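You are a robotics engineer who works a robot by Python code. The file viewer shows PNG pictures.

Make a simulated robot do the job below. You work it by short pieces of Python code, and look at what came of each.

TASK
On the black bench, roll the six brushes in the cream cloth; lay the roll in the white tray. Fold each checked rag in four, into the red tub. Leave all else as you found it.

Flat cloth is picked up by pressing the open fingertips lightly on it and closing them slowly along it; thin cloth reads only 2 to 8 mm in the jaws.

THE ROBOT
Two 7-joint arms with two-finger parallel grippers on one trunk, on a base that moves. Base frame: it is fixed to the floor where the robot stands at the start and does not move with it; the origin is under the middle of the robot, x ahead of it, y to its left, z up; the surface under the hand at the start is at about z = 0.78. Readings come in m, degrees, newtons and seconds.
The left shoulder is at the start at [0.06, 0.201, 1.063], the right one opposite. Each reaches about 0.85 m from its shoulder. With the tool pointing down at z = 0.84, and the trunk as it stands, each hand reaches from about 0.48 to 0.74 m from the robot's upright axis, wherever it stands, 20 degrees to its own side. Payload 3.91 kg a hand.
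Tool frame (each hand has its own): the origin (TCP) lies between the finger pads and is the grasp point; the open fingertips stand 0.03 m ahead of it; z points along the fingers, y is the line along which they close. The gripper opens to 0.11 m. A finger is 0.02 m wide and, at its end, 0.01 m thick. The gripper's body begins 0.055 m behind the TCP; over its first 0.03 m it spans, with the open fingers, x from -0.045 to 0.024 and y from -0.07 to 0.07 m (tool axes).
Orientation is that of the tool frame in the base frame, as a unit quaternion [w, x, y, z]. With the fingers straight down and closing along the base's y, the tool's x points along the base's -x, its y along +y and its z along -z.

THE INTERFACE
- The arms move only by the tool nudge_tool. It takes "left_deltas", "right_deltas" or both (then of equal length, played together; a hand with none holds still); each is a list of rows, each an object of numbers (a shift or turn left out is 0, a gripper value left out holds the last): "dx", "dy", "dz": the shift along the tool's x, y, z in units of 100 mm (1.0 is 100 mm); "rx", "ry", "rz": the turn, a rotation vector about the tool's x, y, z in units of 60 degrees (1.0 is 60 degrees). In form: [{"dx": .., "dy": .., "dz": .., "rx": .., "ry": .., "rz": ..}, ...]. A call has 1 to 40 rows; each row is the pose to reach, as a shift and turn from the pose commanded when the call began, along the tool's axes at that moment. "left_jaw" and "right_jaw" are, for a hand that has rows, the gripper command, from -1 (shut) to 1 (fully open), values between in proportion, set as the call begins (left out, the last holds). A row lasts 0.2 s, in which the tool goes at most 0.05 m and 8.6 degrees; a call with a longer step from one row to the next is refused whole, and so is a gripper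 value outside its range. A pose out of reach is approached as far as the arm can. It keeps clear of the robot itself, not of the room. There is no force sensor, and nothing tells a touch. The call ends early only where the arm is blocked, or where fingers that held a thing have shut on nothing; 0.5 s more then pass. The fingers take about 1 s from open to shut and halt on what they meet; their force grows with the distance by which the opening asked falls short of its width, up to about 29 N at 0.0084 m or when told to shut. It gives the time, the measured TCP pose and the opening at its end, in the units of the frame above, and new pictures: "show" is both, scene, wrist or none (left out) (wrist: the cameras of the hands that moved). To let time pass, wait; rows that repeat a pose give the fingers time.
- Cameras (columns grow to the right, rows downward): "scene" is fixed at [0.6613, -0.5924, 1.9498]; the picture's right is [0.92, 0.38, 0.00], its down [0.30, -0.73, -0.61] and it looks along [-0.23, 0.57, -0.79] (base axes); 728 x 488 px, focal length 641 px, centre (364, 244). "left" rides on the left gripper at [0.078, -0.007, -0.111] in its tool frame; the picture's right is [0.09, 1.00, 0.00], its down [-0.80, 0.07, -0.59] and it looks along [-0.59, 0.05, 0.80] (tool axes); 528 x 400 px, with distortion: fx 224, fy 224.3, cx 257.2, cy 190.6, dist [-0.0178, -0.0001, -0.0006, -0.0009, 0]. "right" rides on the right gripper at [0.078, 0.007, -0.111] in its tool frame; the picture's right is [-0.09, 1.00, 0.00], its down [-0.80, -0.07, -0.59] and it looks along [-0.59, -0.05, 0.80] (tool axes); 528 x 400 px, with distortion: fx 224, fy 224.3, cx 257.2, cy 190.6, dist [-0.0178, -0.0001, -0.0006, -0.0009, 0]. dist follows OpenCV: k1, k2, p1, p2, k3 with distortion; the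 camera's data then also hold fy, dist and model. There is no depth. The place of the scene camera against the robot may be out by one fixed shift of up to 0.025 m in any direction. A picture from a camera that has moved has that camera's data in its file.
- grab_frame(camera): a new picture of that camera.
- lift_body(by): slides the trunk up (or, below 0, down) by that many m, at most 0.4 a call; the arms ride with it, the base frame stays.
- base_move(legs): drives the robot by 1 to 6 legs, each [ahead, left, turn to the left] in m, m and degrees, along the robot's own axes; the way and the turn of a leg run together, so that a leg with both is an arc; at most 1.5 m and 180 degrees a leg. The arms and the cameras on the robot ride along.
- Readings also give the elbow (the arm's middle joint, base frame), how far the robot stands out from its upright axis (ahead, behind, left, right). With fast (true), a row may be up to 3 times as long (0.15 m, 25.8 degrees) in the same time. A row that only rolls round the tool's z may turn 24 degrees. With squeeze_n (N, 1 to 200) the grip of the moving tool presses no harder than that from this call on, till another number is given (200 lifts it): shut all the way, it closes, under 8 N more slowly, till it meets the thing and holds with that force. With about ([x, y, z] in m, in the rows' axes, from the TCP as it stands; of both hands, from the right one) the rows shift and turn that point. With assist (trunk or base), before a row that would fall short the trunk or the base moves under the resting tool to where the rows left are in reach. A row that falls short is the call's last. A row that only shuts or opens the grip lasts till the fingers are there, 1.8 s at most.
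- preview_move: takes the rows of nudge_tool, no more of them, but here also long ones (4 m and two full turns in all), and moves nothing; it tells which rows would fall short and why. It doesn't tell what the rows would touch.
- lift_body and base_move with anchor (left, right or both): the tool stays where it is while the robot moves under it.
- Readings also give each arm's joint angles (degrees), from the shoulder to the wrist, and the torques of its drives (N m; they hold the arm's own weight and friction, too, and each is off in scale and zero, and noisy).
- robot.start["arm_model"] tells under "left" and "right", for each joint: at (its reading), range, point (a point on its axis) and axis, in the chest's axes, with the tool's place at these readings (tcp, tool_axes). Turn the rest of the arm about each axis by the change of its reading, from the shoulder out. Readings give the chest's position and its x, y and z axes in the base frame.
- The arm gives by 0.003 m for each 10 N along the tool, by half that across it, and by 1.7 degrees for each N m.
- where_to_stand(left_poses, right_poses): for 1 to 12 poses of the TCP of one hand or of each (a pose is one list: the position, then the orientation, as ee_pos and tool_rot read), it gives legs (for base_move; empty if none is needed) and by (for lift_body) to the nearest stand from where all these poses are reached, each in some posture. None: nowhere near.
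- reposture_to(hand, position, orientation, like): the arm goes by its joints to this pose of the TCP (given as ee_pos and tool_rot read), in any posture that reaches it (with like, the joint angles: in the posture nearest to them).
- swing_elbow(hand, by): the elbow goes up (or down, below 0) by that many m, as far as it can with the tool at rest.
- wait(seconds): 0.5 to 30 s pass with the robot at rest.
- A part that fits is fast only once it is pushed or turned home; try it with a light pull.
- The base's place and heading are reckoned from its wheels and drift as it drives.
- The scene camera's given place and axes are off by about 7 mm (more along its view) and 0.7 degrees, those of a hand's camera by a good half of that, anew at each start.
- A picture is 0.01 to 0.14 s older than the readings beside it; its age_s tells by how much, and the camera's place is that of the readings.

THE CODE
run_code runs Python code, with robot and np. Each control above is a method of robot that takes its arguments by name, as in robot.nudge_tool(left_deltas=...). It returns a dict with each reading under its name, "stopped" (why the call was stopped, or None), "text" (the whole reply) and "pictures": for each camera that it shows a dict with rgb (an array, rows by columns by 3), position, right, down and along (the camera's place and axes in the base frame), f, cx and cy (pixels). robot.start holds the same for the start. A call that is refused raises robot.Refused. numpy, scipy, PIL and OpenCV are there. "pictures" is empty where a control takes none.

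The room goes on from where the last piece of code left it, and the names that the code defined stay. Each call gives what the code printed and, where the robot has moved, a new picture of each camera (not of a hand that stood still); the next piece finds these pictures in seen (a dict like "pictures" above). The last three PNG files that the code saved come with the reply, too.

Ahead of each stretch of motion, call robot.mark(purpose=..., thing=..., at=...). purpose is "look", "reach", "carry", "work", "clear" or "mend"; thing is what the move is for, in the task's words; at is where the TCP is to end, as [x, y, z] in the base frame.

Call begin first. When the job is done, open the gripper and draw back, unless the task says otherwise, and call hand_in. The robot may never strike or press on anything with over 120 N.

Request:
begin()

```text
The code runs in /workdir/runs/start0.
time: 0.0
left_ee_pos: [0.1821, 0.5674, 0.9472]
left_tool_rot: [-0.001, 0.001, 1.0, -0.001]
left_gripper_width: 0.11
left_joint angles: [62.7, 8.3, -6.7, 105.3, -8.2, 47.9, -64.7]
left_joint torques: [-0.91, -10.43, 0.47, -6.61, -0.06, -0.02, 0.02]
left_elbow: [0.082, 0.357, 1.362]
right_ee_pos: [0.3035, 0.0553, 0.9762]
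right_tool_rot: [-0.002, -0.001, 1.0, -0.002]
right_gripper_width: 0.11
right_joint angles: [-56.9, 34.8, -9.8, 110.3, -9.8, 50.9, 55.2]
right_joint torques: [-2.61, -9.81, 0.22, -4.93, -0.01, -0.01, -0.04]
right_elbow: [0.166, -0.145, 1.379]
trunk travel left (down, up): [-0.507, 0.083]
robot x, y, heading: [0.001, -0.0024, 0.1]
stands out: [0.36, 0.29, 0.64, 0.3]
chest position: [0.001, 0.0015, 1.0628]
chest axes: [[1.0, 0.0, -0.0009], [0.0, 1.0, -0.0014], [0.0009, 0.0014, 1.0]]
at 0 s; pictures: scene, right, left
```

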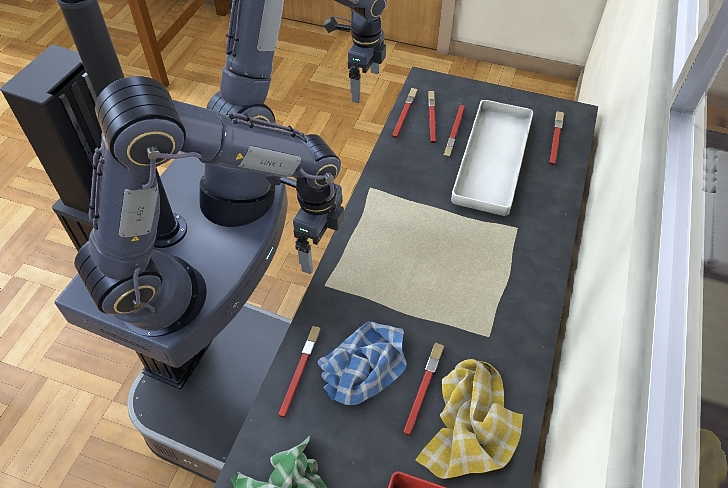

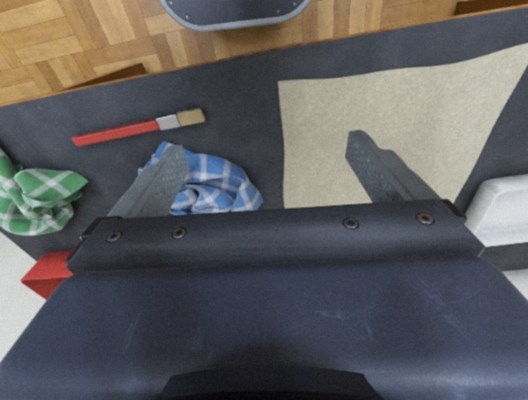

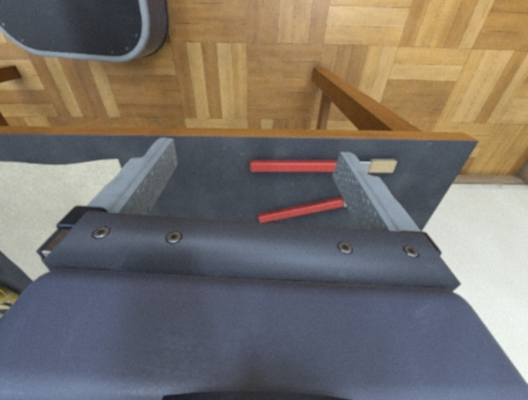

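```python
import numpy as np, cv2, json
from PIL import Image
print(robot.start.keys())
print(robot.start['text'])
print(json.dumps(robot.start['arm_model'],default=lambda o:np.array(o).tolist(),indent=0)[:4000].replace('\n',''))
for k,p in robot.start['pictures'].items():
    print(k,{a:(b if a!='rgb' else b.shape) for a,b in p.items()})
sc=robot.start['pictures']['scene']['rgb']
Image.fromarray(sc).resize((1456*1,976),Image.LANCZOS).save('s0.png')
Image.fromarray(sc[250:,200:600]).resize((1600,952),Image.LANCZOS).save('s1.png')
Image.fromarray(sc[50:270,340:620]).resize((1400,1100),Image.LANCZOS).save('s2.png')
```

```text
dict_keys(['stopped', 'text', 'time', 'left_ee_pos', 'left_tool_rot', 'left_gripper_width', 'left_joint angles', 'left_joint torques', 'left_elbow', 'right_ee_pos', 'right_tool_rot', 'right_gripper_width', 'right_joint angles', 'right_joint torques', 'right_elbow', 'trunk travel left (down, up)', 'robot x, y, heading', 'stands out', 'chest position', 'chest axes', 'pictures', 'arm_model'])
time: 0.0
left_ee_pos: [0.1821, 0.5674, 0.9472]
left_tool_rot: [-0.001, 0.001, 1.0, -0.001]
left_gripper_width: 0.11
left_joint angles: [62.7, 8.3, -6.7, 105.3, -8.2, 47.9, -64.7]
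left_joint torques: [-0.91, -10.43, 0.47, -6.61, -0.06, -0.02, 0.02]
left_elbow: [0.082, 0.357, 1.362]
right_ee_pos: [0.3035, 0.0553, 0.9762]
right_tool_rot: [-0.002, -0.001, 1.0, -0.002]
right_gripper_width: 0.11
right_joint angles: [-56.9, 34.8, -9.8, 110.3, -9.8, 50.9, 55.2]
right_joint torques: [-2.61, -9.81, 0.22, -4.93, -0.01, -0.01, -0.04]
right_elbow: [0.166, -0.145, 1.379]
trunk travel left (down, up): [-0.507, 0.083]
robot x, y, heading: [0.001, -0.0024, 0.1]
stands out: [0.36, 0.29, 0.64, 0.3]
chest position: [0.001, 0.0015, 1.0628]
chest axes: [[1.0, 0.0, -0.0009], [0.0, 1.0, -0.0014], [0.0009, 0.0014, 1.0]]
{"left": {"at": [62.7,8.27,-6.69,105.32,-8.21,47.95,-64.73],"range": [[-129.0,129.0],[-84.0,118.0],[-147.0,147.0],[2.0,152.0],[-164.0,164.0],[-115.0,115.0],[-172.0,172.0]],"point": [[0.0592,0.1449,-0.1507],[0.059,0.1999,0.0006],[0.0656,0.2464,0.0905],[0.081,0.3548,0.3002],[0.1128,0.4219,0.2334],[0.1803,0.5644,0.0915],[0.1803,0.5645,0.0215]],"axis": [[-0.0009,0.3416,0.9399],[-0.8885,0.431,-0.1575],[-0.0651,-0.4581,-0.8865],[-0.9354,0.3375,-0.1057],[-0.3181,-0.672,0.6688],[-0.9037,0.4281,0.0004],[-0.0002,-0.0014,1.0]],"slides": [false,false,false,false,false,false,false],"tcp": [0.1803,0.5647,-0.1135],"tool_axes": [[-1.0,0.0013,-0.0002],[0.0013,1.0,0.0015],[0.0002,0.0014,-1.0]]},"right": {"at": [-56.88,34.84,-9.85,110.27,-9.84,50.93,55.21],"range": [[-129.0,129.0],[-84.0,118.0],[-147.0,147.0],[2.0,152.0],[-164.0,164.0],[-115.0,115.0],[-172.0,172.0]],"point": [[0.0592,-0.1475,-0.1511],[0.059,-0.2029,0.0],[0.0906,-0.186,0.0949],[0.1642,-0.1465,0.3162],[0.2083,-0.0828,0.2532],[0.3019,0.0526,0.1194],[0.3018,0.0526,0.0494]],"axis": [[0.0009,0.3442,-0.9389],[-0.8377,0.513,0.1873],[0.3113,0.1668,0.9356],[-0.7486,0.6494,0.1333],[0.4413,0.6382,-0.6309],[-0.8222,0.5692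,0.0007],[-0.0011,-0.0003,-1.0]],"slides": [false,false,false,false,false,false,false],"tcp": [0.3017,0.0525,-0.0856],"tool_axes": [[-1.0,-0.0016,0.0011],[-0.0016,1.0,-0.0003],[-0.0011,-0.0003,-1.0]]}}
scene {'position': array([ 0.6613, -0.5924,  1.9498]), 'right': array([0.9239, 0.3827, 0.    ]), 'down': array([ 0.3027, -0.7307, -0.6119]), 'along': array([-0.2342,  0.5653, -0.7909]), 'f': 641.1, 'cx': 364.0, 'cy': 244.0, 'age_s': 0.056, 'rgb': (488, 728, 3)}
right {'position': array([0.2254, 0.0631, 1.0878]), 'right': array([ 0.0857,  0.9964, -0.0033]), 'down': array([ 0.8031, -0.0671,  0.5923]), 'along': array([ 0.5898, -0.0533, -0.8058]), 'f': 224.0, 'cx': 257.2, 'cy': 190.6, 'fy': 224.3, 'dist': array([-0.0178, -0.0001, -0.0006, -0.0009,  0.    ]), 'model': 'radial', 'age_s': 0.054, 'rgb': (400, 528, 3)}
left {'position': array([0.1035, 0.5617, 1.0593]), 'right': array([-0.0874,  0.9961, -0.0012]), 'down': array([0.8022, 0.0711, 0.5929]), 'along': array([ 0.5907,  0.0508, -0.8054]), 'f': 224.0, 'cx': 257.2, 'cy': 190.6, 'fy': 224.3, 'dist': array([-0.0178, -0.0001, -0.0006, -0.0009,  0.    ]), 'model': 'radial', 'age_s': 0.04, 'rgb': (400, 528, 3)}
at 0 s; pictures: s0.png, s1.png, s2.png
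```

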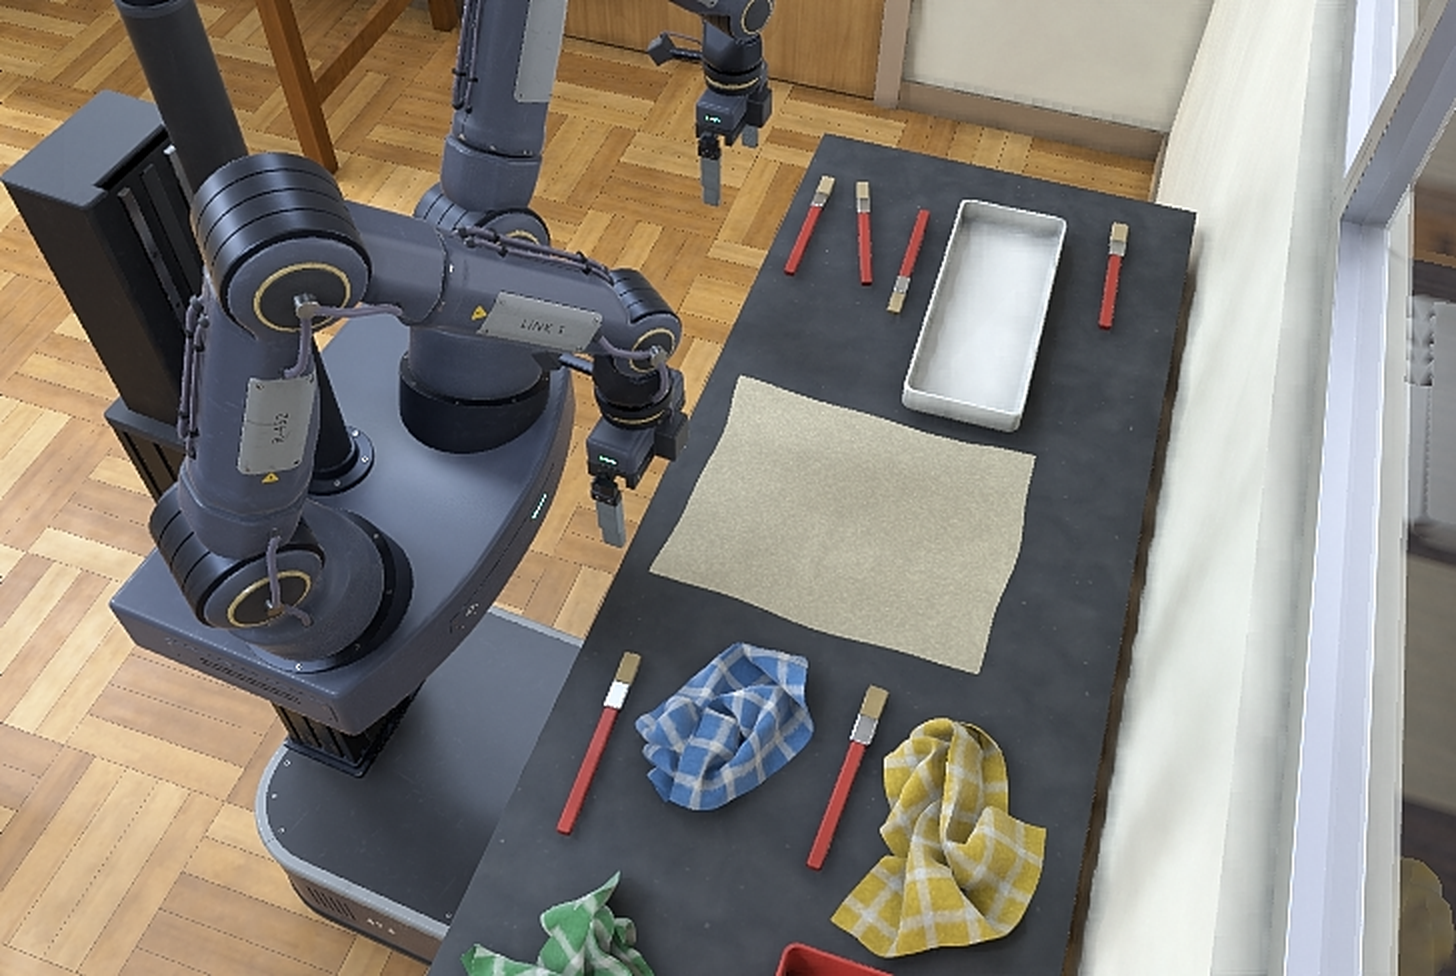

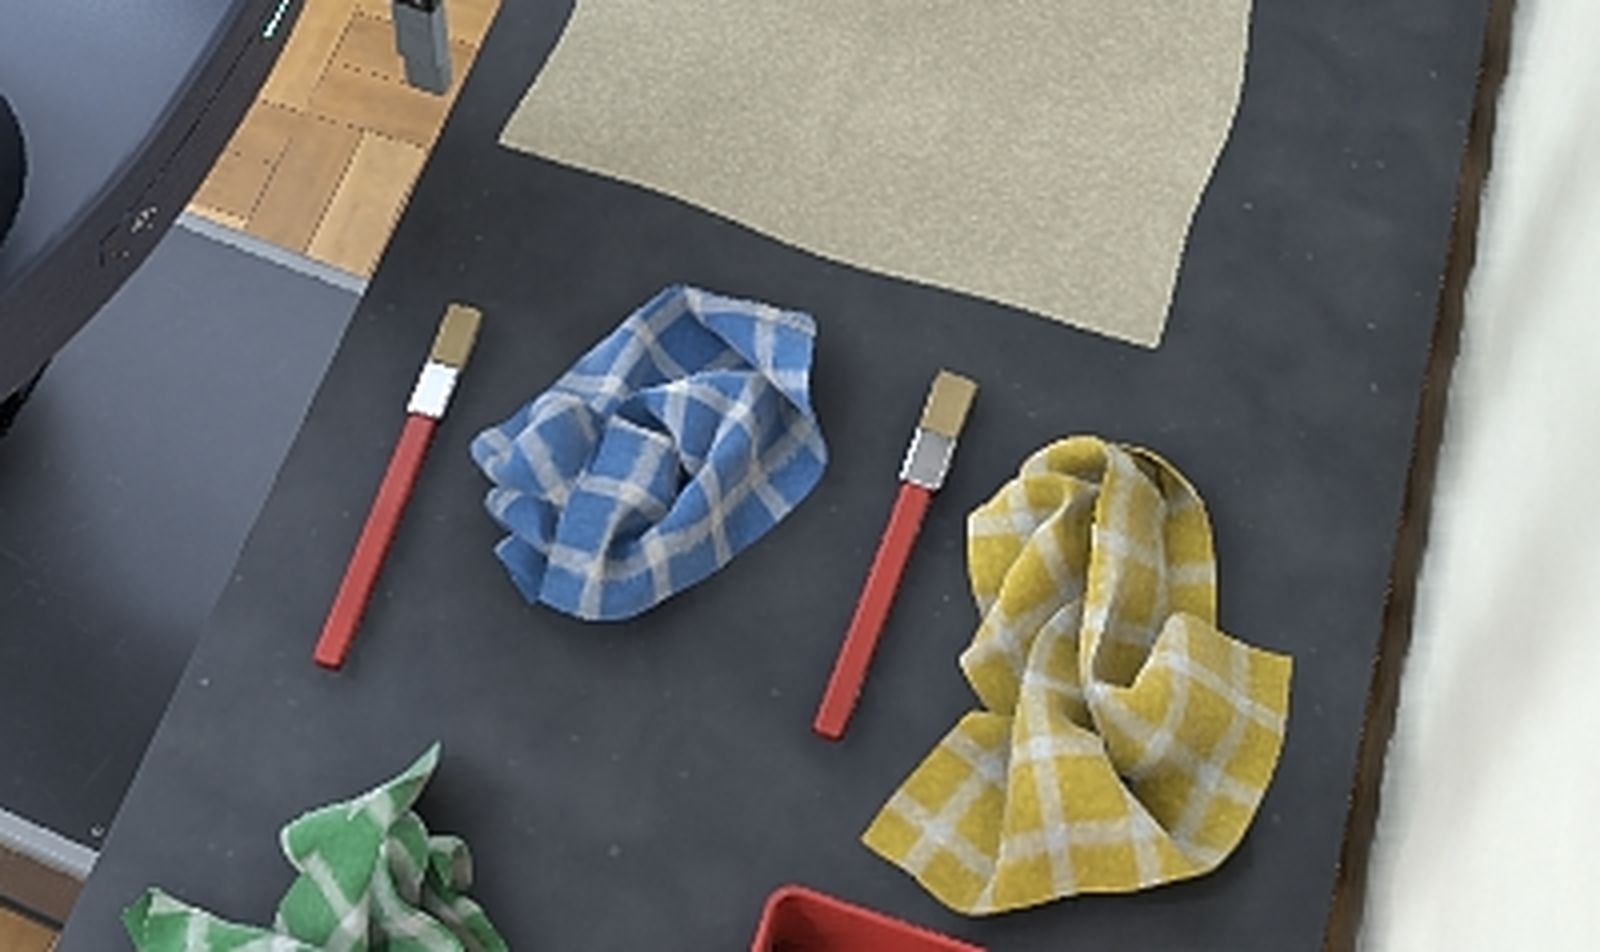

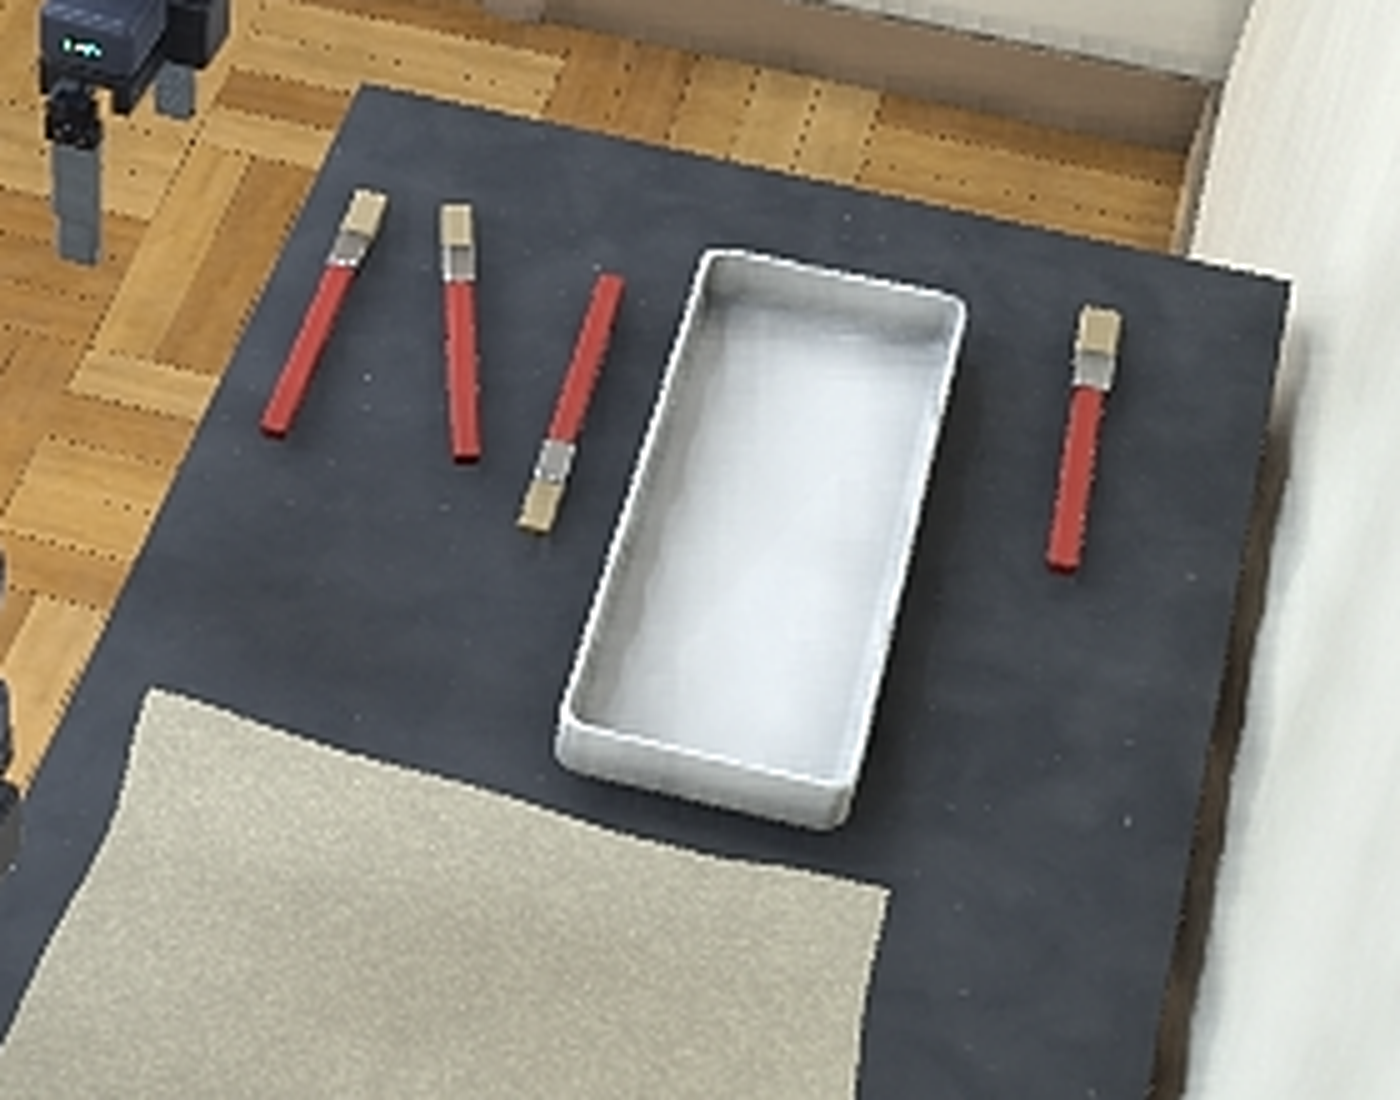

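```python
import numpy as np, cv2
from scipy.spatial.transform import Rotation as Rot, Slerp
from PIL import Image, ImageDraw
def proj(p,P):
    P=np.asarray(P,float); d=P-np.asarray(p['position'])
    x=d@np.asarray(p['right']); y=d@np.asarray(p['down']); z=d@np.asarray(p['along'])
    z=np.where(z<1e-3,1e-3,z)
    x=x/z;y=y/z
    if 'dist' in p:
        k1,k2,p1,p2,k3=p['dist']; r2=np.minimum(x*x+y*y,6)
        rad=1+k1*r2+k2*r2**2+k3*r2**3
        x,y=x*rad+2*p1*x*y+p2*(r2+2*x*x), y*rad+p1*(r2+2*y*y)+2*p2*x*y
    return np.stack([p['cx']+p['f']*x,p['cy']+p.get('fy',p['f'])*y],-1)
def ray(p,uv):
    uv=np.asarray(uv,float).reshape(-1,2)
    K=np.array([[p['f'],0,p['cx']],[0,p.get('fy',p['f']),p['cy']],[0,0,1]])
    n=cv2.undistortPoints(uv.reshape(-1,1,2),K,np.asarray(p.get('dist',np.zeros(5)),float)).reshape(-1,2)
    d=n[:,:1]*np.asarray(p['right'])+n[:,1:]*np.asarray(p['down'])+np.asarray(p['along'])
    return d/np.linalg.norm(d,axis=1,keepdims=True)
def unproj(p,uv,z=0.78):
    d=ray(p,uv); o=np.asarray(p['position'])
    t=(z-o[2])/d[:,2]
    r=o+d*t[:,None]
    return r[0] if np.ndim(uv)==1 else r
def tri(obs):
    A=np.zeros((3,3));b=np.zeros(3)
    for p,uv in obs:
        d=ray(p,uv)[0];M=np.eye(3)-np.outer(d,d);A+=M;b+=M@np.asarray(p['position'])
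    X=np.linalg.solve(A,b)
    return X,[np.round(proj(p,X)-np.asarray(uv),1) for p,uv in obs]
def topmap(p,x0,x1,y0,y1,z=0.78,res=0.001,grid=0.05,name=None,pts=None):
    # picture: up = +x, left = +y
    xs=np.arange(x1,x0,-res); ys=np.arange(y1,y0,-res)
    X,Y=np.meshgrid(xs,ys,indexing='ij')
    uv=proj(p,np.stack([X,Y,np.full_like(X,z)],-1)).astype(np.float32)
    im=cv2.remap(p['rgb'],uv[...,0],uv[...,1],cv2.INTER_CUBIC)
    if name:
        I=Image.fromarray(im).convert('RGB');D=ImageDraw.Draw(I,'RGBA')
        if grid:
            for x in np.arange(np.ceil(x0/grid)*grid,x1,grid):
                r=(x1-x)/res;D.line([(0,r),(I.width,r)],fill=(0,255,255,60));D.text((2,r-11),'%.2f'%x,fill=(255,255,0,255))
            for y in np.arange(np.ceil(y0/grid)*grid,y1,grid):
                c=(y1-y)/res;D.line([(c,0),(c,I.height)],fill=(0,255,255,60));D.text((c+2,2),'%.2f'%y,fill=(255,255,0,255))
        for q in (pts if pts is not None else []):
            c=(y1-q[1])/res;r=(x1-q[0])/res;D.ellipse([c-4,r-4,c+4,r+4],outline=(255,0,255,255),width=2)
        I.save(name)
    return im
P0=robot.start['pictures']
topmap(P0['scene'],0.15,1.0,-0.65,1.0,name='m0.png')
topmap(P0['right'],0.15,1.0,-0.65,1.0,name='m1.png')
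topmap(P0['left'],0.15,1.0,-0.65,1.0,name='m2.png');
```

```text
at 0 s; pictures: m0.png, m1.png, m2.png
```

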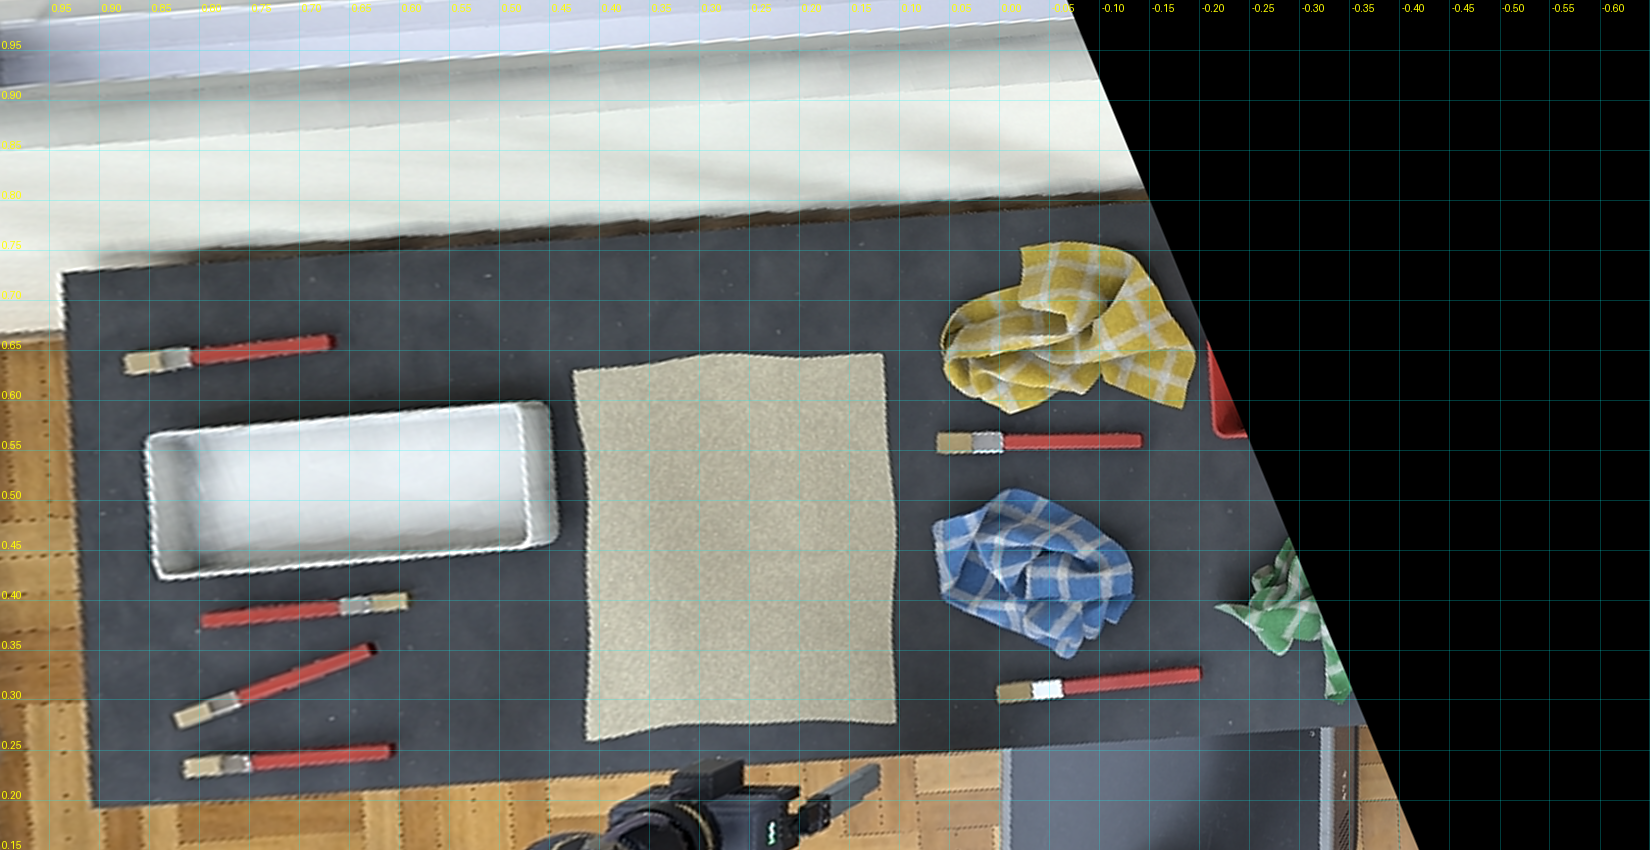

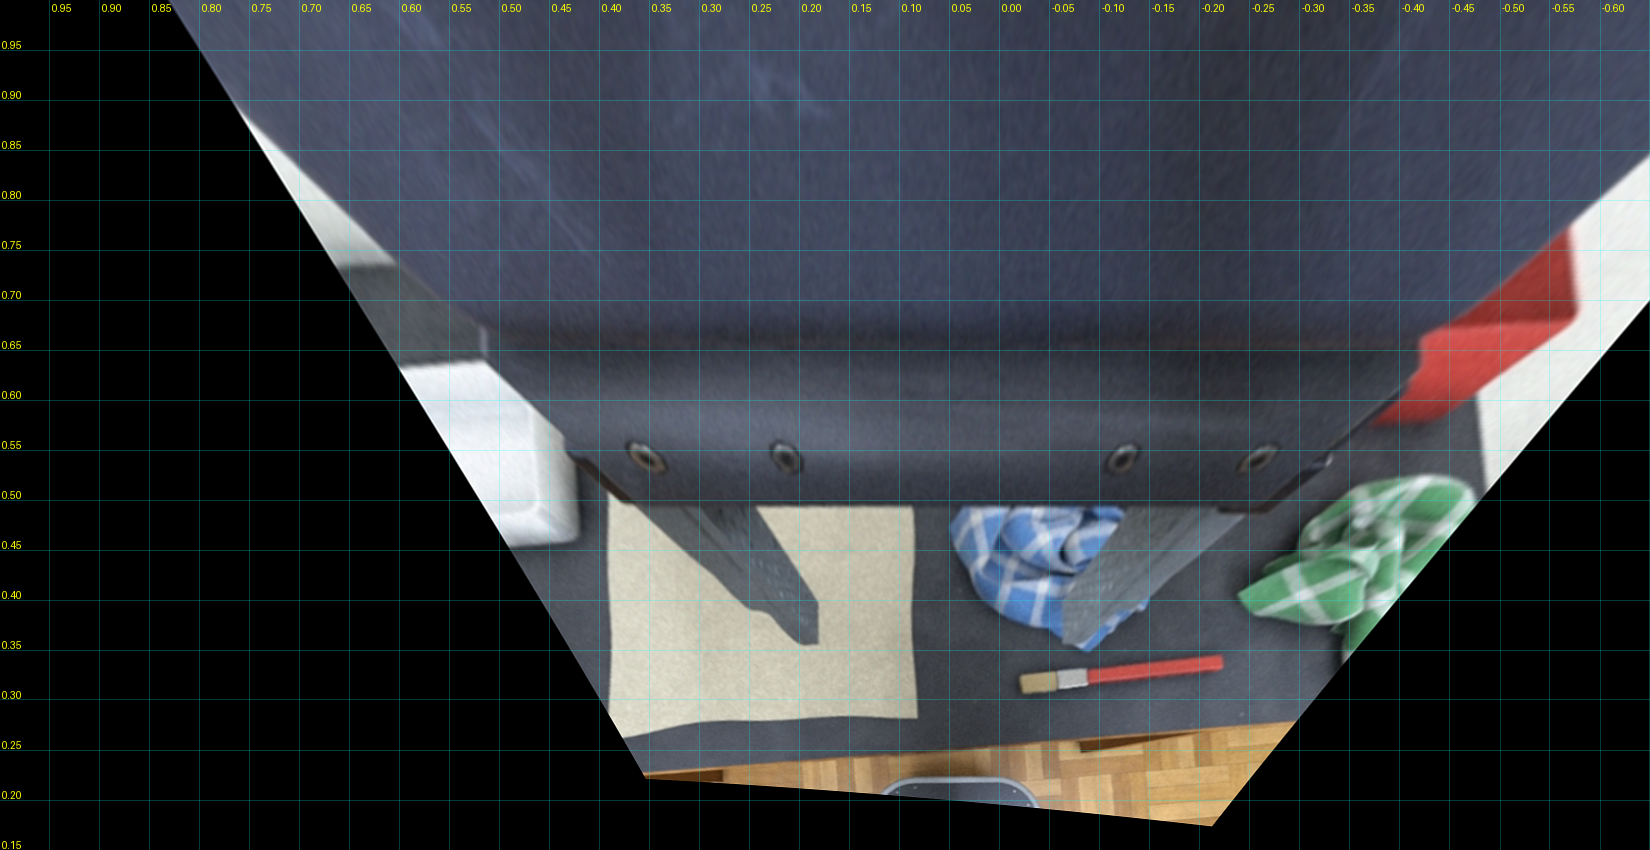

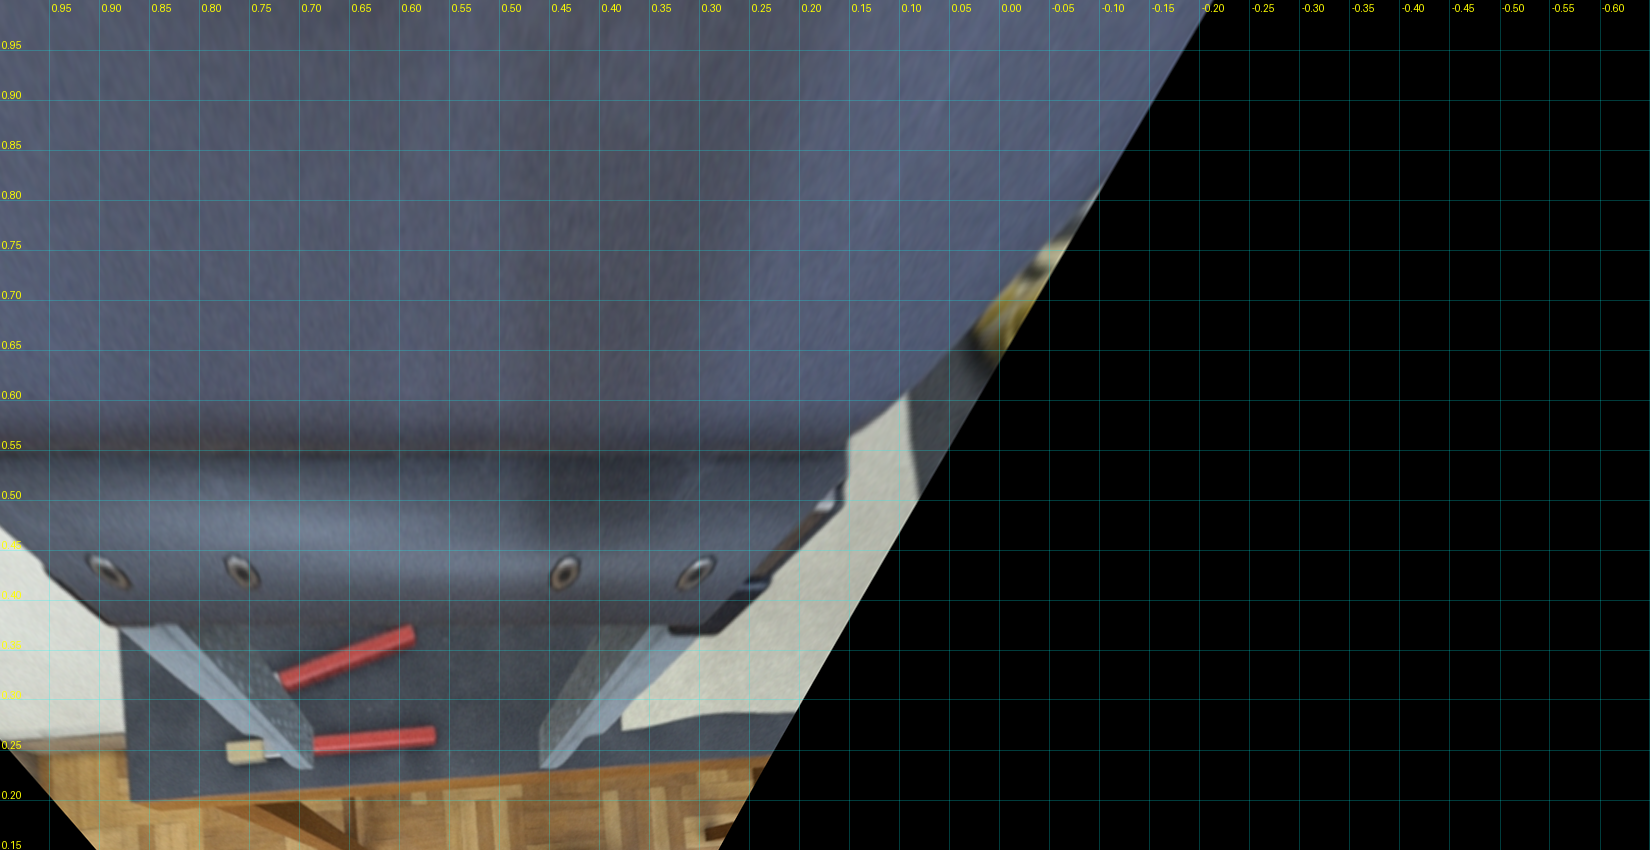

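```python
import time
AM=robot.start['arm_model']
def q2R(q): return Rot.from_quat([q[1],q[2],q[3],q[0]]).as_matrix()
def R2q(R):
    x=Rot.from_matrix(R).as_quat(); return [float(x[3]),float(x[0]),float(x[1]),float(x[2])]
RD=np.diag([-1.,1,-1])
def Rz(a): return Rot.from_euler('z',a,degrees=True).as_matrix()
def Ry(a): return Rot.from_euler('y',a,degrees=True).as_matrix()
def Rx(a): return Rot.from_euler('x',a,degrees=True).as_matrix()
def ori(yaw=0,pitch=0,roll=0,head=0):
    # tool down, turned by yaw; then pitch>0 leans the hand to +x, roll>0 leans the hand to +y
    return Rz(head)@Ry(pitch)@Rx(-roll)@Rz(yaw)@RD
def fk(h,q,full=False):
    m=AM[h];R=np.eye(3);t=np.zeros(3);pts=[];axs=[]
    for i in range(7):
        a=np.array(m['axis'][i]);a=a/np.linalg.norm(a);p=np.array(m['point'][i])
        pts.append(R@p+t);axs.append(R@a)
        Ri=Rot.from_rotvec(a*np.radians(q[i]-m['at'][i])).as_matrix()
        t=R@(p-Ri@p)+t;R=R@Ri
    P=R@np.array(m['tcp'])+t;RR=R@np.array(m['tool_axes']).T
    return (P,RR,np.array(pts),np.array(axs)) if full else (P,RR)
print(fk('left',robot.start['left_joint angles']))
t0=time.time()
r=robot.where_to_stand(left_poses=[[0.3,0.1,0.81]+R2q(ori(90))])
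print(r,time.time()-t0)
r=robot.where_to_stand(left_poses=[[0.5,0.1,0.81]+R2q(ori(90))])
print(r,time.time()-t0)
r=robot.preview_move(right_deltas=[dict(dz=1.6)])
print(r,time.time()-t0)
```

```text
(array([ 0.18038031,  0.564946  , -0.11362217]), array([[-1.00000059e+00,  5.50349889e-04,  5.02528340e-04],
       [ 5.51110248e-04,  9.99999601e-01,  2.00595360e-03],
       [-5.03243706e-04,  2.10597177e-03, -9.99998862e-01]]))
{'stopped': None, 'text': 'legs: [[-0.075, 0.0, 0.0]]\nby: 0.0', 'legs': [[-0.075, 0.0, 0.0]], 'by': 0.0, 'pictures': {}} 0.2572047710418701
{'stopped': None, 'text': 'legs: []\nby: 0.0', 'legs': [], 'by': 0.0, 'pictures': {}} 0.5429120063781738
{'stopped': None, 'text': 'every row is in reach', 'every row is in reach': '', 'pictures': {}} 0.6771044731140137
at 0 s; pictures: scene
```

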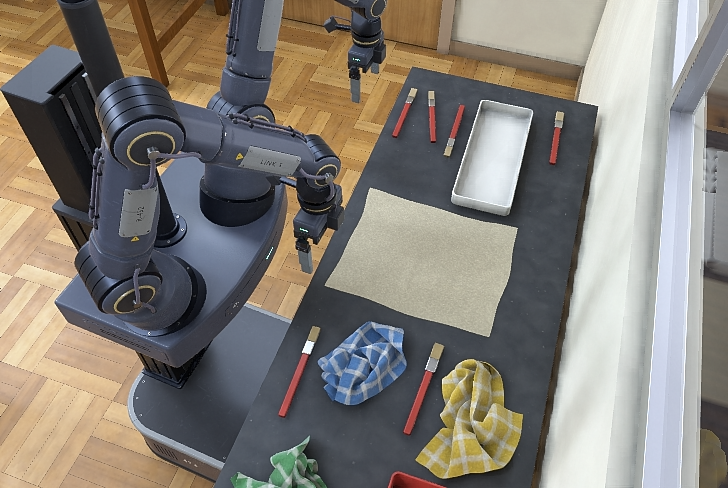

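```python
def rv2R(a,th):
    K=np.array([[0,-a[2],a[1]],[a[2],0,-a[0]],[-a[1],a[0],0]]);return np.eye(3)+np.sin(th)*K+(1-np.cos(th))*K@K
_M={h:dict(a=np.array(AM[h]['axis'])/np.linalg.norm(AM[h]['axis'],axis=1,keepdims=True),p=np.array(AM[h]['point']),at=np.array(AM[h]['at']),rg=np.array(AM[h]['range']),tcp=np.array(AM[h]['tcp']),R=Rot.from_matrix(np.array(AM[h]['tool_axes']).T).as_matrix()) for h in AM}
def fk(h,q,full=False):
    m=_M[h];R=np.eye(3);t=np.zeros(3);pts=[];axs=[]
    for i in range(7):
        a=m['a'][i];p=m['p'][i]
        pts.append(R@p+t);axs.append(R@a)
        Ri=rv2R(a,np.radians(q[i]-m['at'][i]))
        t=R@(p-Ri@p)+t;R=R@Ri
    P=R@m['tcp']+t;RR=R@m['R']
    return (P,RR,np.array(pts),np.array(axs)) if full else (P,RR)
def ik(h,P,R,q0=None,n=80):
    m=_M[h];q=np.array(m['at'] if q0 is None else q0,float)
    for it in range(n):
        p,r,pts,ax=fk(h,q,True)
        e=np.r_[P-p,0.3*Rot.from_matrix(R@r.T).as_rotvec()]
        if np.linalg.norm(e)<5e-4: break
        J=np.vstack([np.cross(ax,p-pts).T,0.3*ax.T])
        for k in range(3):
            dq=J.T@np.linalg.solve(J@J.T+1e-3*np.eye(6),e)
            bad=((q<=m['rg'][:,0]+2.01)&(dq<0))|((q>=m['rg'][:,1]-2.01)&(dq>0))
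            if not bad.any():break
            J[:,bad]=0
        dq=np.degrees(dq);dq*=min(1,15/np.abs(dq).max())
        q=np.clip(q+dq,m['rg'][:,0]+2,m['rg'][:,1]-2)
    return q,np.linalg.norm(e)
for chest in (1.063,1.14):
  for pitch in (-35,0,55):
    print('chest',chest,'pitch',pitch)
    for x in np.arange(0.25,0.8,0.05):
        q,e=ik('left',np.array([x,0.07,0.81-chest]),ori(90,pitch))
        print('  %.2f'%x,np.round(q),'ok' if e<1e-3 else 'X %.3f'%e)
```

```text
chest 1.063 pitch -35
  0.25 [   6.   93.   39.  150.   42. -109.   57.] ok
  0.30 [  7.  78.  36. 145.  43. -91.  52.] ok
  0.35 [  9.  70.  35. 138.  44. -78.  45.] ok
  0.40 [  6.  64.  29. 131.  47. -65.  41.] ok
  0.45 [ -2.  59.  18. 122.  49. -50.  41.] ok
  0.50 [-13.  57.   3. 113.  52. -35.  43.] ok
  0.55 [-24.  60. -13. 103.  55. -20.  47.] ok
  0.60 [-33.  68. -30.  92.  52.  -4.  58.] ok
  0.65 [-34.  74. -38.  80.  43.   6.  72.] ok
  0.70 [-31.  79. -41.  66.  34.  15.  84.] ok
  0.75 [-25.  85. -42.  48.  25.  24.  93.] ok
chest 1.063 pitch 0
  0.25 [-45.  51. -17. 138. -47.   5. 170.] ok
  0.30 [-30.  49.  -7. 130. -53.  16. 168.] ok
  0.35 [-26.  50.  -7. 121. -40.  21. 150.] ok
  0.40 [-23.  52.  -7. 111. -31.  27. 138.] ok
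  0.45 [-20.  55.  -7. 101. -26.  33. 129.] ok
  0.50 [-18.  59.  -7.  89. -22.  39. 122.] ok
  0.55 [-16.  64.  -7.  77. -18.  46. 117.] ok
  0.60 [-15.  70.  -7.  62. -16.  54. 112.] ok
  0.65 [-13.  79.  -7.  42. -14.  64. 108.] ok
  0.70 [-10.  96.  -7.   4. -13.  83. 102.] X 0.005
  0.75 [ -9.  96.  -7.   4. -13.  79. 101.] X 0.046
chest 1.063 pitch 55
  0.25 [  0.  68.  14. 103. -15.  70. 126.] ok
  0.30 [ -2.  70.  12.  92. -13.  77. 122.] ok
  0.35 [ -3.  72.  10.  81. -11.  86. 118.] ok
  0.40 [ -4.  77.   7.  67. -10.  94. 115.] ok
  0.45 [ -5.  83.   6.  50. -10. 104. 112.] ok
  0.50 [ -9.  90.  -7.  32.   0. 113. 106.] X 0.012
  0.55 [ -8.  92.  -8.  26.   0. 113. 105.] X 0.049
  0.60 [ -8.  93.  -8.  20.   0. 113. 104.] X 0.086
  0.65 [ -7.  94.  -9.  15.   0. 113. 103.] X 0.124
  0.70 [ -6.  95. -10.  10.   0. 113. 103.] X 0.163
  0.75 [ -6.  96. -10.   5.   0. 113. 102.] X 0.203
chest 1.14 pitch -35
  0.25 [  42.  116.   30.  141.    3. -113.   20.] X 0.002
  0.30 [  34.  104.   35.  137.   16. -102.   26.] ok
  0.35 [ 28.  93.  36. 131.  25. -89.  30.] ok
  0.40 [ 22.  84.  34. 124.  31. -76.  32.] ok
  0.45 [ 15.  78.  28. 116.  37. -63.  33.] ok
  0.50 [  7.  73.  20. 108.  42. -50.  35.] ok
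  0.55 [ -3.  72.   9.  98.  48. -37.  36.] ok
  0.60 [-13.  74.  -6.  87.  56. -22.  38.] ok
  0.65 [-26.  82. -30.  75.  63.  -2.  49.] ok
  0.70 [-28.  91. -45.  60.  54.  12.  70.] ok
  0.75 [-22.  97. -51.  41.  41.  22.  87.] ok
chest 1.14 pitch 0
  0.25 [-39.  69. -15. 133.  17. -11. 106.] ok
  0.30 [-37.  67. -19. 125.   6.  -2. 112.] ok
  0.35 [-33.  67. -20. 117.  -1.   7. 115.] ok
  0.40 [-29.  67. -19. 107.  -4.  14. 115.] ok
  0.45 [-25.  68. -18.  97.  -6.  22. 113.] ok
  0.50 [-22.  71. -17.  86.  -7.  30. 111.] ok
  0.55 [-19.  75. -16.  73.  -7.  38. 109.] ok
  0.60 [-15.  80. -15.  58.  -7.  47. 107.] ok
  0.65 [-12.  88. -14.  36.  -7.  59. 105.] ok
  0.70 [ -7. 102. -13.   4.  -7.  76. 102.] X 0.014
  0.75 [ -7. 102. -12.   4.  -9.  72. 101.] X 0.054
chest 1.14 pitch 55
  0.25 [  1.  80.  10.  96. -18.  65. 123.] ok
  0.30 [ -1.  81.   8.  85. -14.  73. 119.] ok
  0.35 [ -2.  83.   6.  73. -12.  82. 115.] ok
  0.40 [ -3.  88.   4.  59. -11.  91. 112.] ok
  0.45 [ -4.  95.   3.  40. -10. 103. 109.] ok
  0.50 [ -6. 102.  -9.  20.   0. 113. 104.] X 0.016
  0.55 [ -6. 103.  -9.  15.   0. 113. 103.] X 0.053
  0.60 [ -5. 103. -10.  10.   0. 113. 103.] X 0.091
  0.65 [ -5. 104. -10.   6.   0. 113. 102.] X 0.130
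  0.70 [ -4. 103.   4.   4. -15. 113. 102.] X 0.171
  0.75 [ -2. 103.  80.   4. -90. 112. 103.] X 0.212
at 0 s; pictures: none, as the robot has not moved
```

```python
LAST=dict(robot.start); LOG=[]; PICS=[]
CMD={h:(np.array(LAST[h+'_ee_pos']),q2R(LAST[h+'_tool_rot'])) for h in ('left','right')}
def meas(h): return np.array(LAST[h+'_ee_pos']),q2R(LAST[h+'_tool_rot'])
def sync(*hs):
    for h in (hs or ('left','right')): CMD[h]=meas(h)
def upd(r):
    global LAST
    LAST={**LAST,**{k:v for k,v in r.items() if k!='pictures'}}
    LOG.append({k:v for k,v in r.items() if k!='pictures'})
def status(*hs):
    for h in (hs or ('left','right')):
        p,R=meas(h);c,Rc=CMD[h]
        print(h,'pos',p,'err mm',np.round((p-c)*1000,1),'rot err %.1f'%np.degrees(np.linalg.norm(Rot.from_matrix(R@Rc.T).as_rotvec())),'w',LAST[h+'_gripper_width'],'q',LAST[h+'_joint angles'],'tq',LAST[h+'_joint torques'])
    print('t',LAST['time'],'stopped',LAST['stopped'],'chest',LAST['chest position'])
def jaw(w): return float(np.clip(2*w/0.11-1,-1,1))
def dense(start,wps,blend=0.03):
    # polyline through waypoints (pos,R) with rounded corners, densely sampled
    P=[np.array(start[0],float)]+[np.array(w[0],float) for w in wps];Rs=[start[1]]+[w[1] for w in wps]
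    n=len(P)-1;sl=Slerp(np.arange(n+1),Rot.from_matrix(np.array(Rs)))
    u=np.linspace(0,n,n*100+1)
    pos=np.stack([np.interp(u,np.arange(n+1),[p[k] for p in P]) for k in range(3)],1)
    for i in range(1,n):
        la=np.linalg.norm(P[i]-P[i-1]);lb=np.linalg.norm(P[i+1]-P[i])
        if la<1e-6 or lb<1e-6 or blend<=0: continue
        fa=min(0.5,blend/la);fb=min(0.5,blend/lb)
        A=P[i]+(P[i-1]-P[i])*fa;B=P[i]+(P[i+1]-P[i])*fb
        m=(u>i-fa)&(u<i+fb);s=np.where(u[m]<i,0.5*(u[m]-(i-fa))/fa,0.5+0.5*(u[m]-i)/fb)[:,None]
        pos[m]=(1-s)**2*A+2*s*(1-s)*P[i]+s*s*B
    return u/n,pos,sl(u)
def plan(paths,v=0.045,w=8.0,blend=0.03,ease=True,nmin=1,together=False):
    D={h:dense(CMD[h],wp,blend) for h,wp in paths.items()};S={}
    for h,(u,pos,R) in D.items():
        ds=np.maximum(np.linalg.norm(np.diff(pos,axis=0),axis=1)/v,np.degrees((R[:-1].inv()*R[1:]).magnitude())/w)
        S[h]=ds
    if together:
        ds=np.max(list(S.values()),axis=0);S={h:ds for h in S}
    S={h:np.r_[0,np.cumsum(d+1e-9)] for h,d in S.items()}
    L=max(s[-1] for s in S.values())
    N=max(nmin,int(np.ceil(L+(1.0 if ease and L>1 else 0))))
    st=np.ones(N)
    if ease and N>2: st[0]=0.6;st[-1]=0.4
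    fr=np.cumsum(st)/st.sum();out={}
    for h,(u,pos,R) in D.items():
        ui=np.interp(fr*S[h][-1],S[h],u)
        sl=Slerp(u,R)
        out[h]=[(np.array([np.interp(x,u,pos[:,k]) for k in range(3)]),sl(min(x,1)).as_matrix()) for x in ui]
    return out
def torows(h,poses):
    p0,R0=CMD[h];rows=[]
    for p,R in poses:
        d=R0.T@(p-p0)*10;rv=np.degrees(Rot.from_matrix(R0.T@R).as_rotvec())/60
        rows.append(dict(dx=float(d[0]),dy=float(d[1]),dz=float(d[2]),rx=float(rv[0]),ry=float(rv[1]),rz=float(rv[2])))
    return rows
def run(poses,lj=None,rj=None,show=None,**kw):
    a={h+'_deltas':torows(h,ps) for h,ps in poses.items()}
    if lj is not None:a['left_jaw']=jaw(lj)
    if rj is not None:a['right_jaw']=jaw(rj)
    if show:a['show']=show
    r=robot.nudge_tool(**a,**kw);upd(r)
    for h,ps in poses.items(): CMD[h]=ps[-1]
    if r['stopped']:
        print('STOPPED:',r['text']);sync(*poses.keys())
    return r
def mv(L=None,R=None,lj=None,rj=None,v=0.045,w=8.0,blend=0.03,nmin=1,together=False,hold=0,pre=False,ease=True,**kw):
    paths={h:x for h,x in (('left',L),('right',R)) if x is not None}
    ps=plan(paths,v,w,blend,ease,nmin,together)
    for h in ps: ps[h]=ps[h]+[ps[h][-1]]*hold
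    if pre:
        r=robot.preview_move(**{h+'_deltas':torows(h,p) for h,p in ps.items()});print(len(list(ps.values())[0]),'rows:',r['text']);return r
    return run(ps,lj,rj,**kw)
def grip(lj=None,rj=None,n=1,**kw):
    ps={h:[CMD[h]]*n for h,j in (('left',lj),('right',rj)) if j is not None}
    return run(ps,lj,rj,**kw)
def grab(c):
    r=robot.grab_frame(camera=c);p=r['pictures'][c];p=dict(p);p['cam']=c
    if c!='scene': p['tool']=meas(c)
    PICS.append(p);return p
robot.mark(purpose='reach',thing='brushes and cream cloth',at=[0.30,0.315,0.976])
r=robot.base_move(legs=[[0,0.26,0]]);upd(r);sync();print(r['text'])
```

```text
time: 2.2
left_ee_pos: [0.1854, 0.8178, 0.9469]
left_tool_rot: [-0.001, 0.003, 1.0, -0.002]
left_gripper_width: 0.11
left_joint angles: [62.7, 8.3, -6.7, 105.3, -8.2, 48.0, -64.7]
left_joint torques: [-0.89, -10.42, 0.11, -6.27, -0.07, 0.01, 0.07]
left_elbow: [0.085, 0.608, 1.362]
right_ee_pos: [0.3038, 0.305, 0.9763]
right_tool_rot: [-0.002, 0.003, 1.0, -0.003]
right_gripper_width: 0.11
right_joint angles: [-56.9, 34.9, -9.8, 110.2, -9.8, 51.0, 55.2]
right_joint torques: [-2.59, -10.18, 0.12, -4.82, -0.03, 0.01, -0.06]
right_elbow: [0.165, 0.106, 1.379]
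trunk travel left (down, up): [-0.507, 0.083]
robot x, y, heading: [-0.0002, 0.2535, -0.3]
stands out: [0.36, 0.29, 0.64, 0.3]
chest position: [0.0011, 0.253, 1.0628]
chest axes: [[1.0, -0.006, -0.001], [0.006, 1.0, -0.0017], [0.001, 0.0017, 1.0]]
at 2 s; pictures: scene, right, left
```

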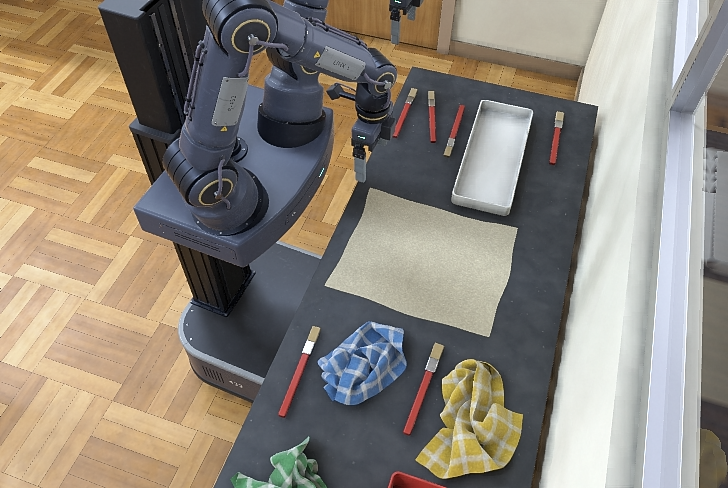

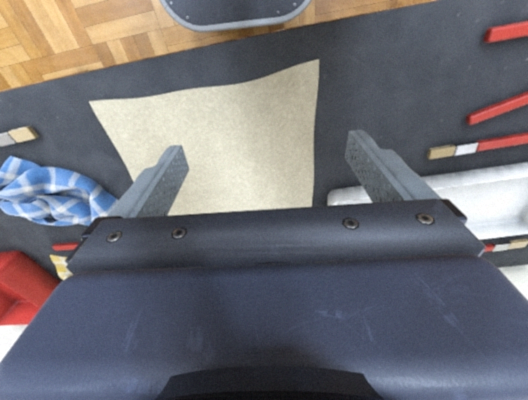

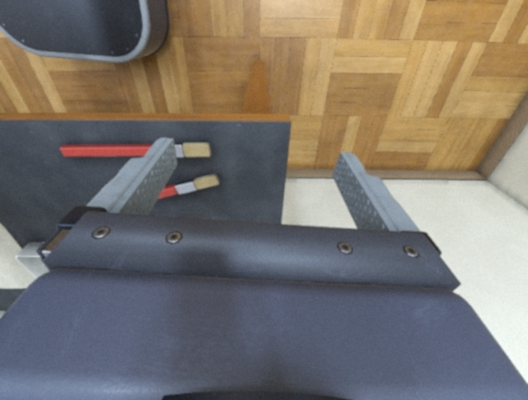

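```python
P1={c:grab(c) for c in ('scene','left','right')}
def zoom(p,box,s,name,step=10,pts=None,gamma=1.0):
    x0,y0,x1,y1=box
    im=p['rgb'][y0:y1,x0:x1]
    if gamma!=1: im=(255*(im/255.)**gamma).astype(np.uint8)
    I=Image.fromarray(im).resize(((x1-x0)*s,(y1-y0)*s),Image.BICUBIC);D=ImageDraw.Draw(I,'RGBA')
    if step:
        for x in range(-(-x0//step)*step,x1,step):
            c=(x-x0+0.5)*s;D.line([(c,0),(c,8)],fill=(255,255,0,255));D.text((c+2,8),str(x),fill=(255,255,0,255))
        for y in range(-(-y0//step)*step,y1,step):
            c=(y-y0+0.5)*s;D.line([(0,c),(8,c)],fill=(255,255,0,255));D.text((10,c-5),str(y),fill=(255,255,0,255))
    for q in (pts if pts is not None else []):
        c=(q[0]-x0+0.5)*s;r=(q[1]-y0+0.5)*s;D.ellipse([c-4,r-4,c+4,r+4],outline=(255,0,255,255),width=2)
    if name:I.save(name)
    return I
topmap(P1['right'],0.15,0.8,-0.3,1.0,name='m1.png')
topmap(P1['left'],0.15,0.6,0.3,1.0,name='m2.png',res=0.0005)
zoom(P1['right'],(0,0,528,260),3,'z.png',20);
```

```text
at 2 s; pictures: m1.png, m2.png, z.png
```

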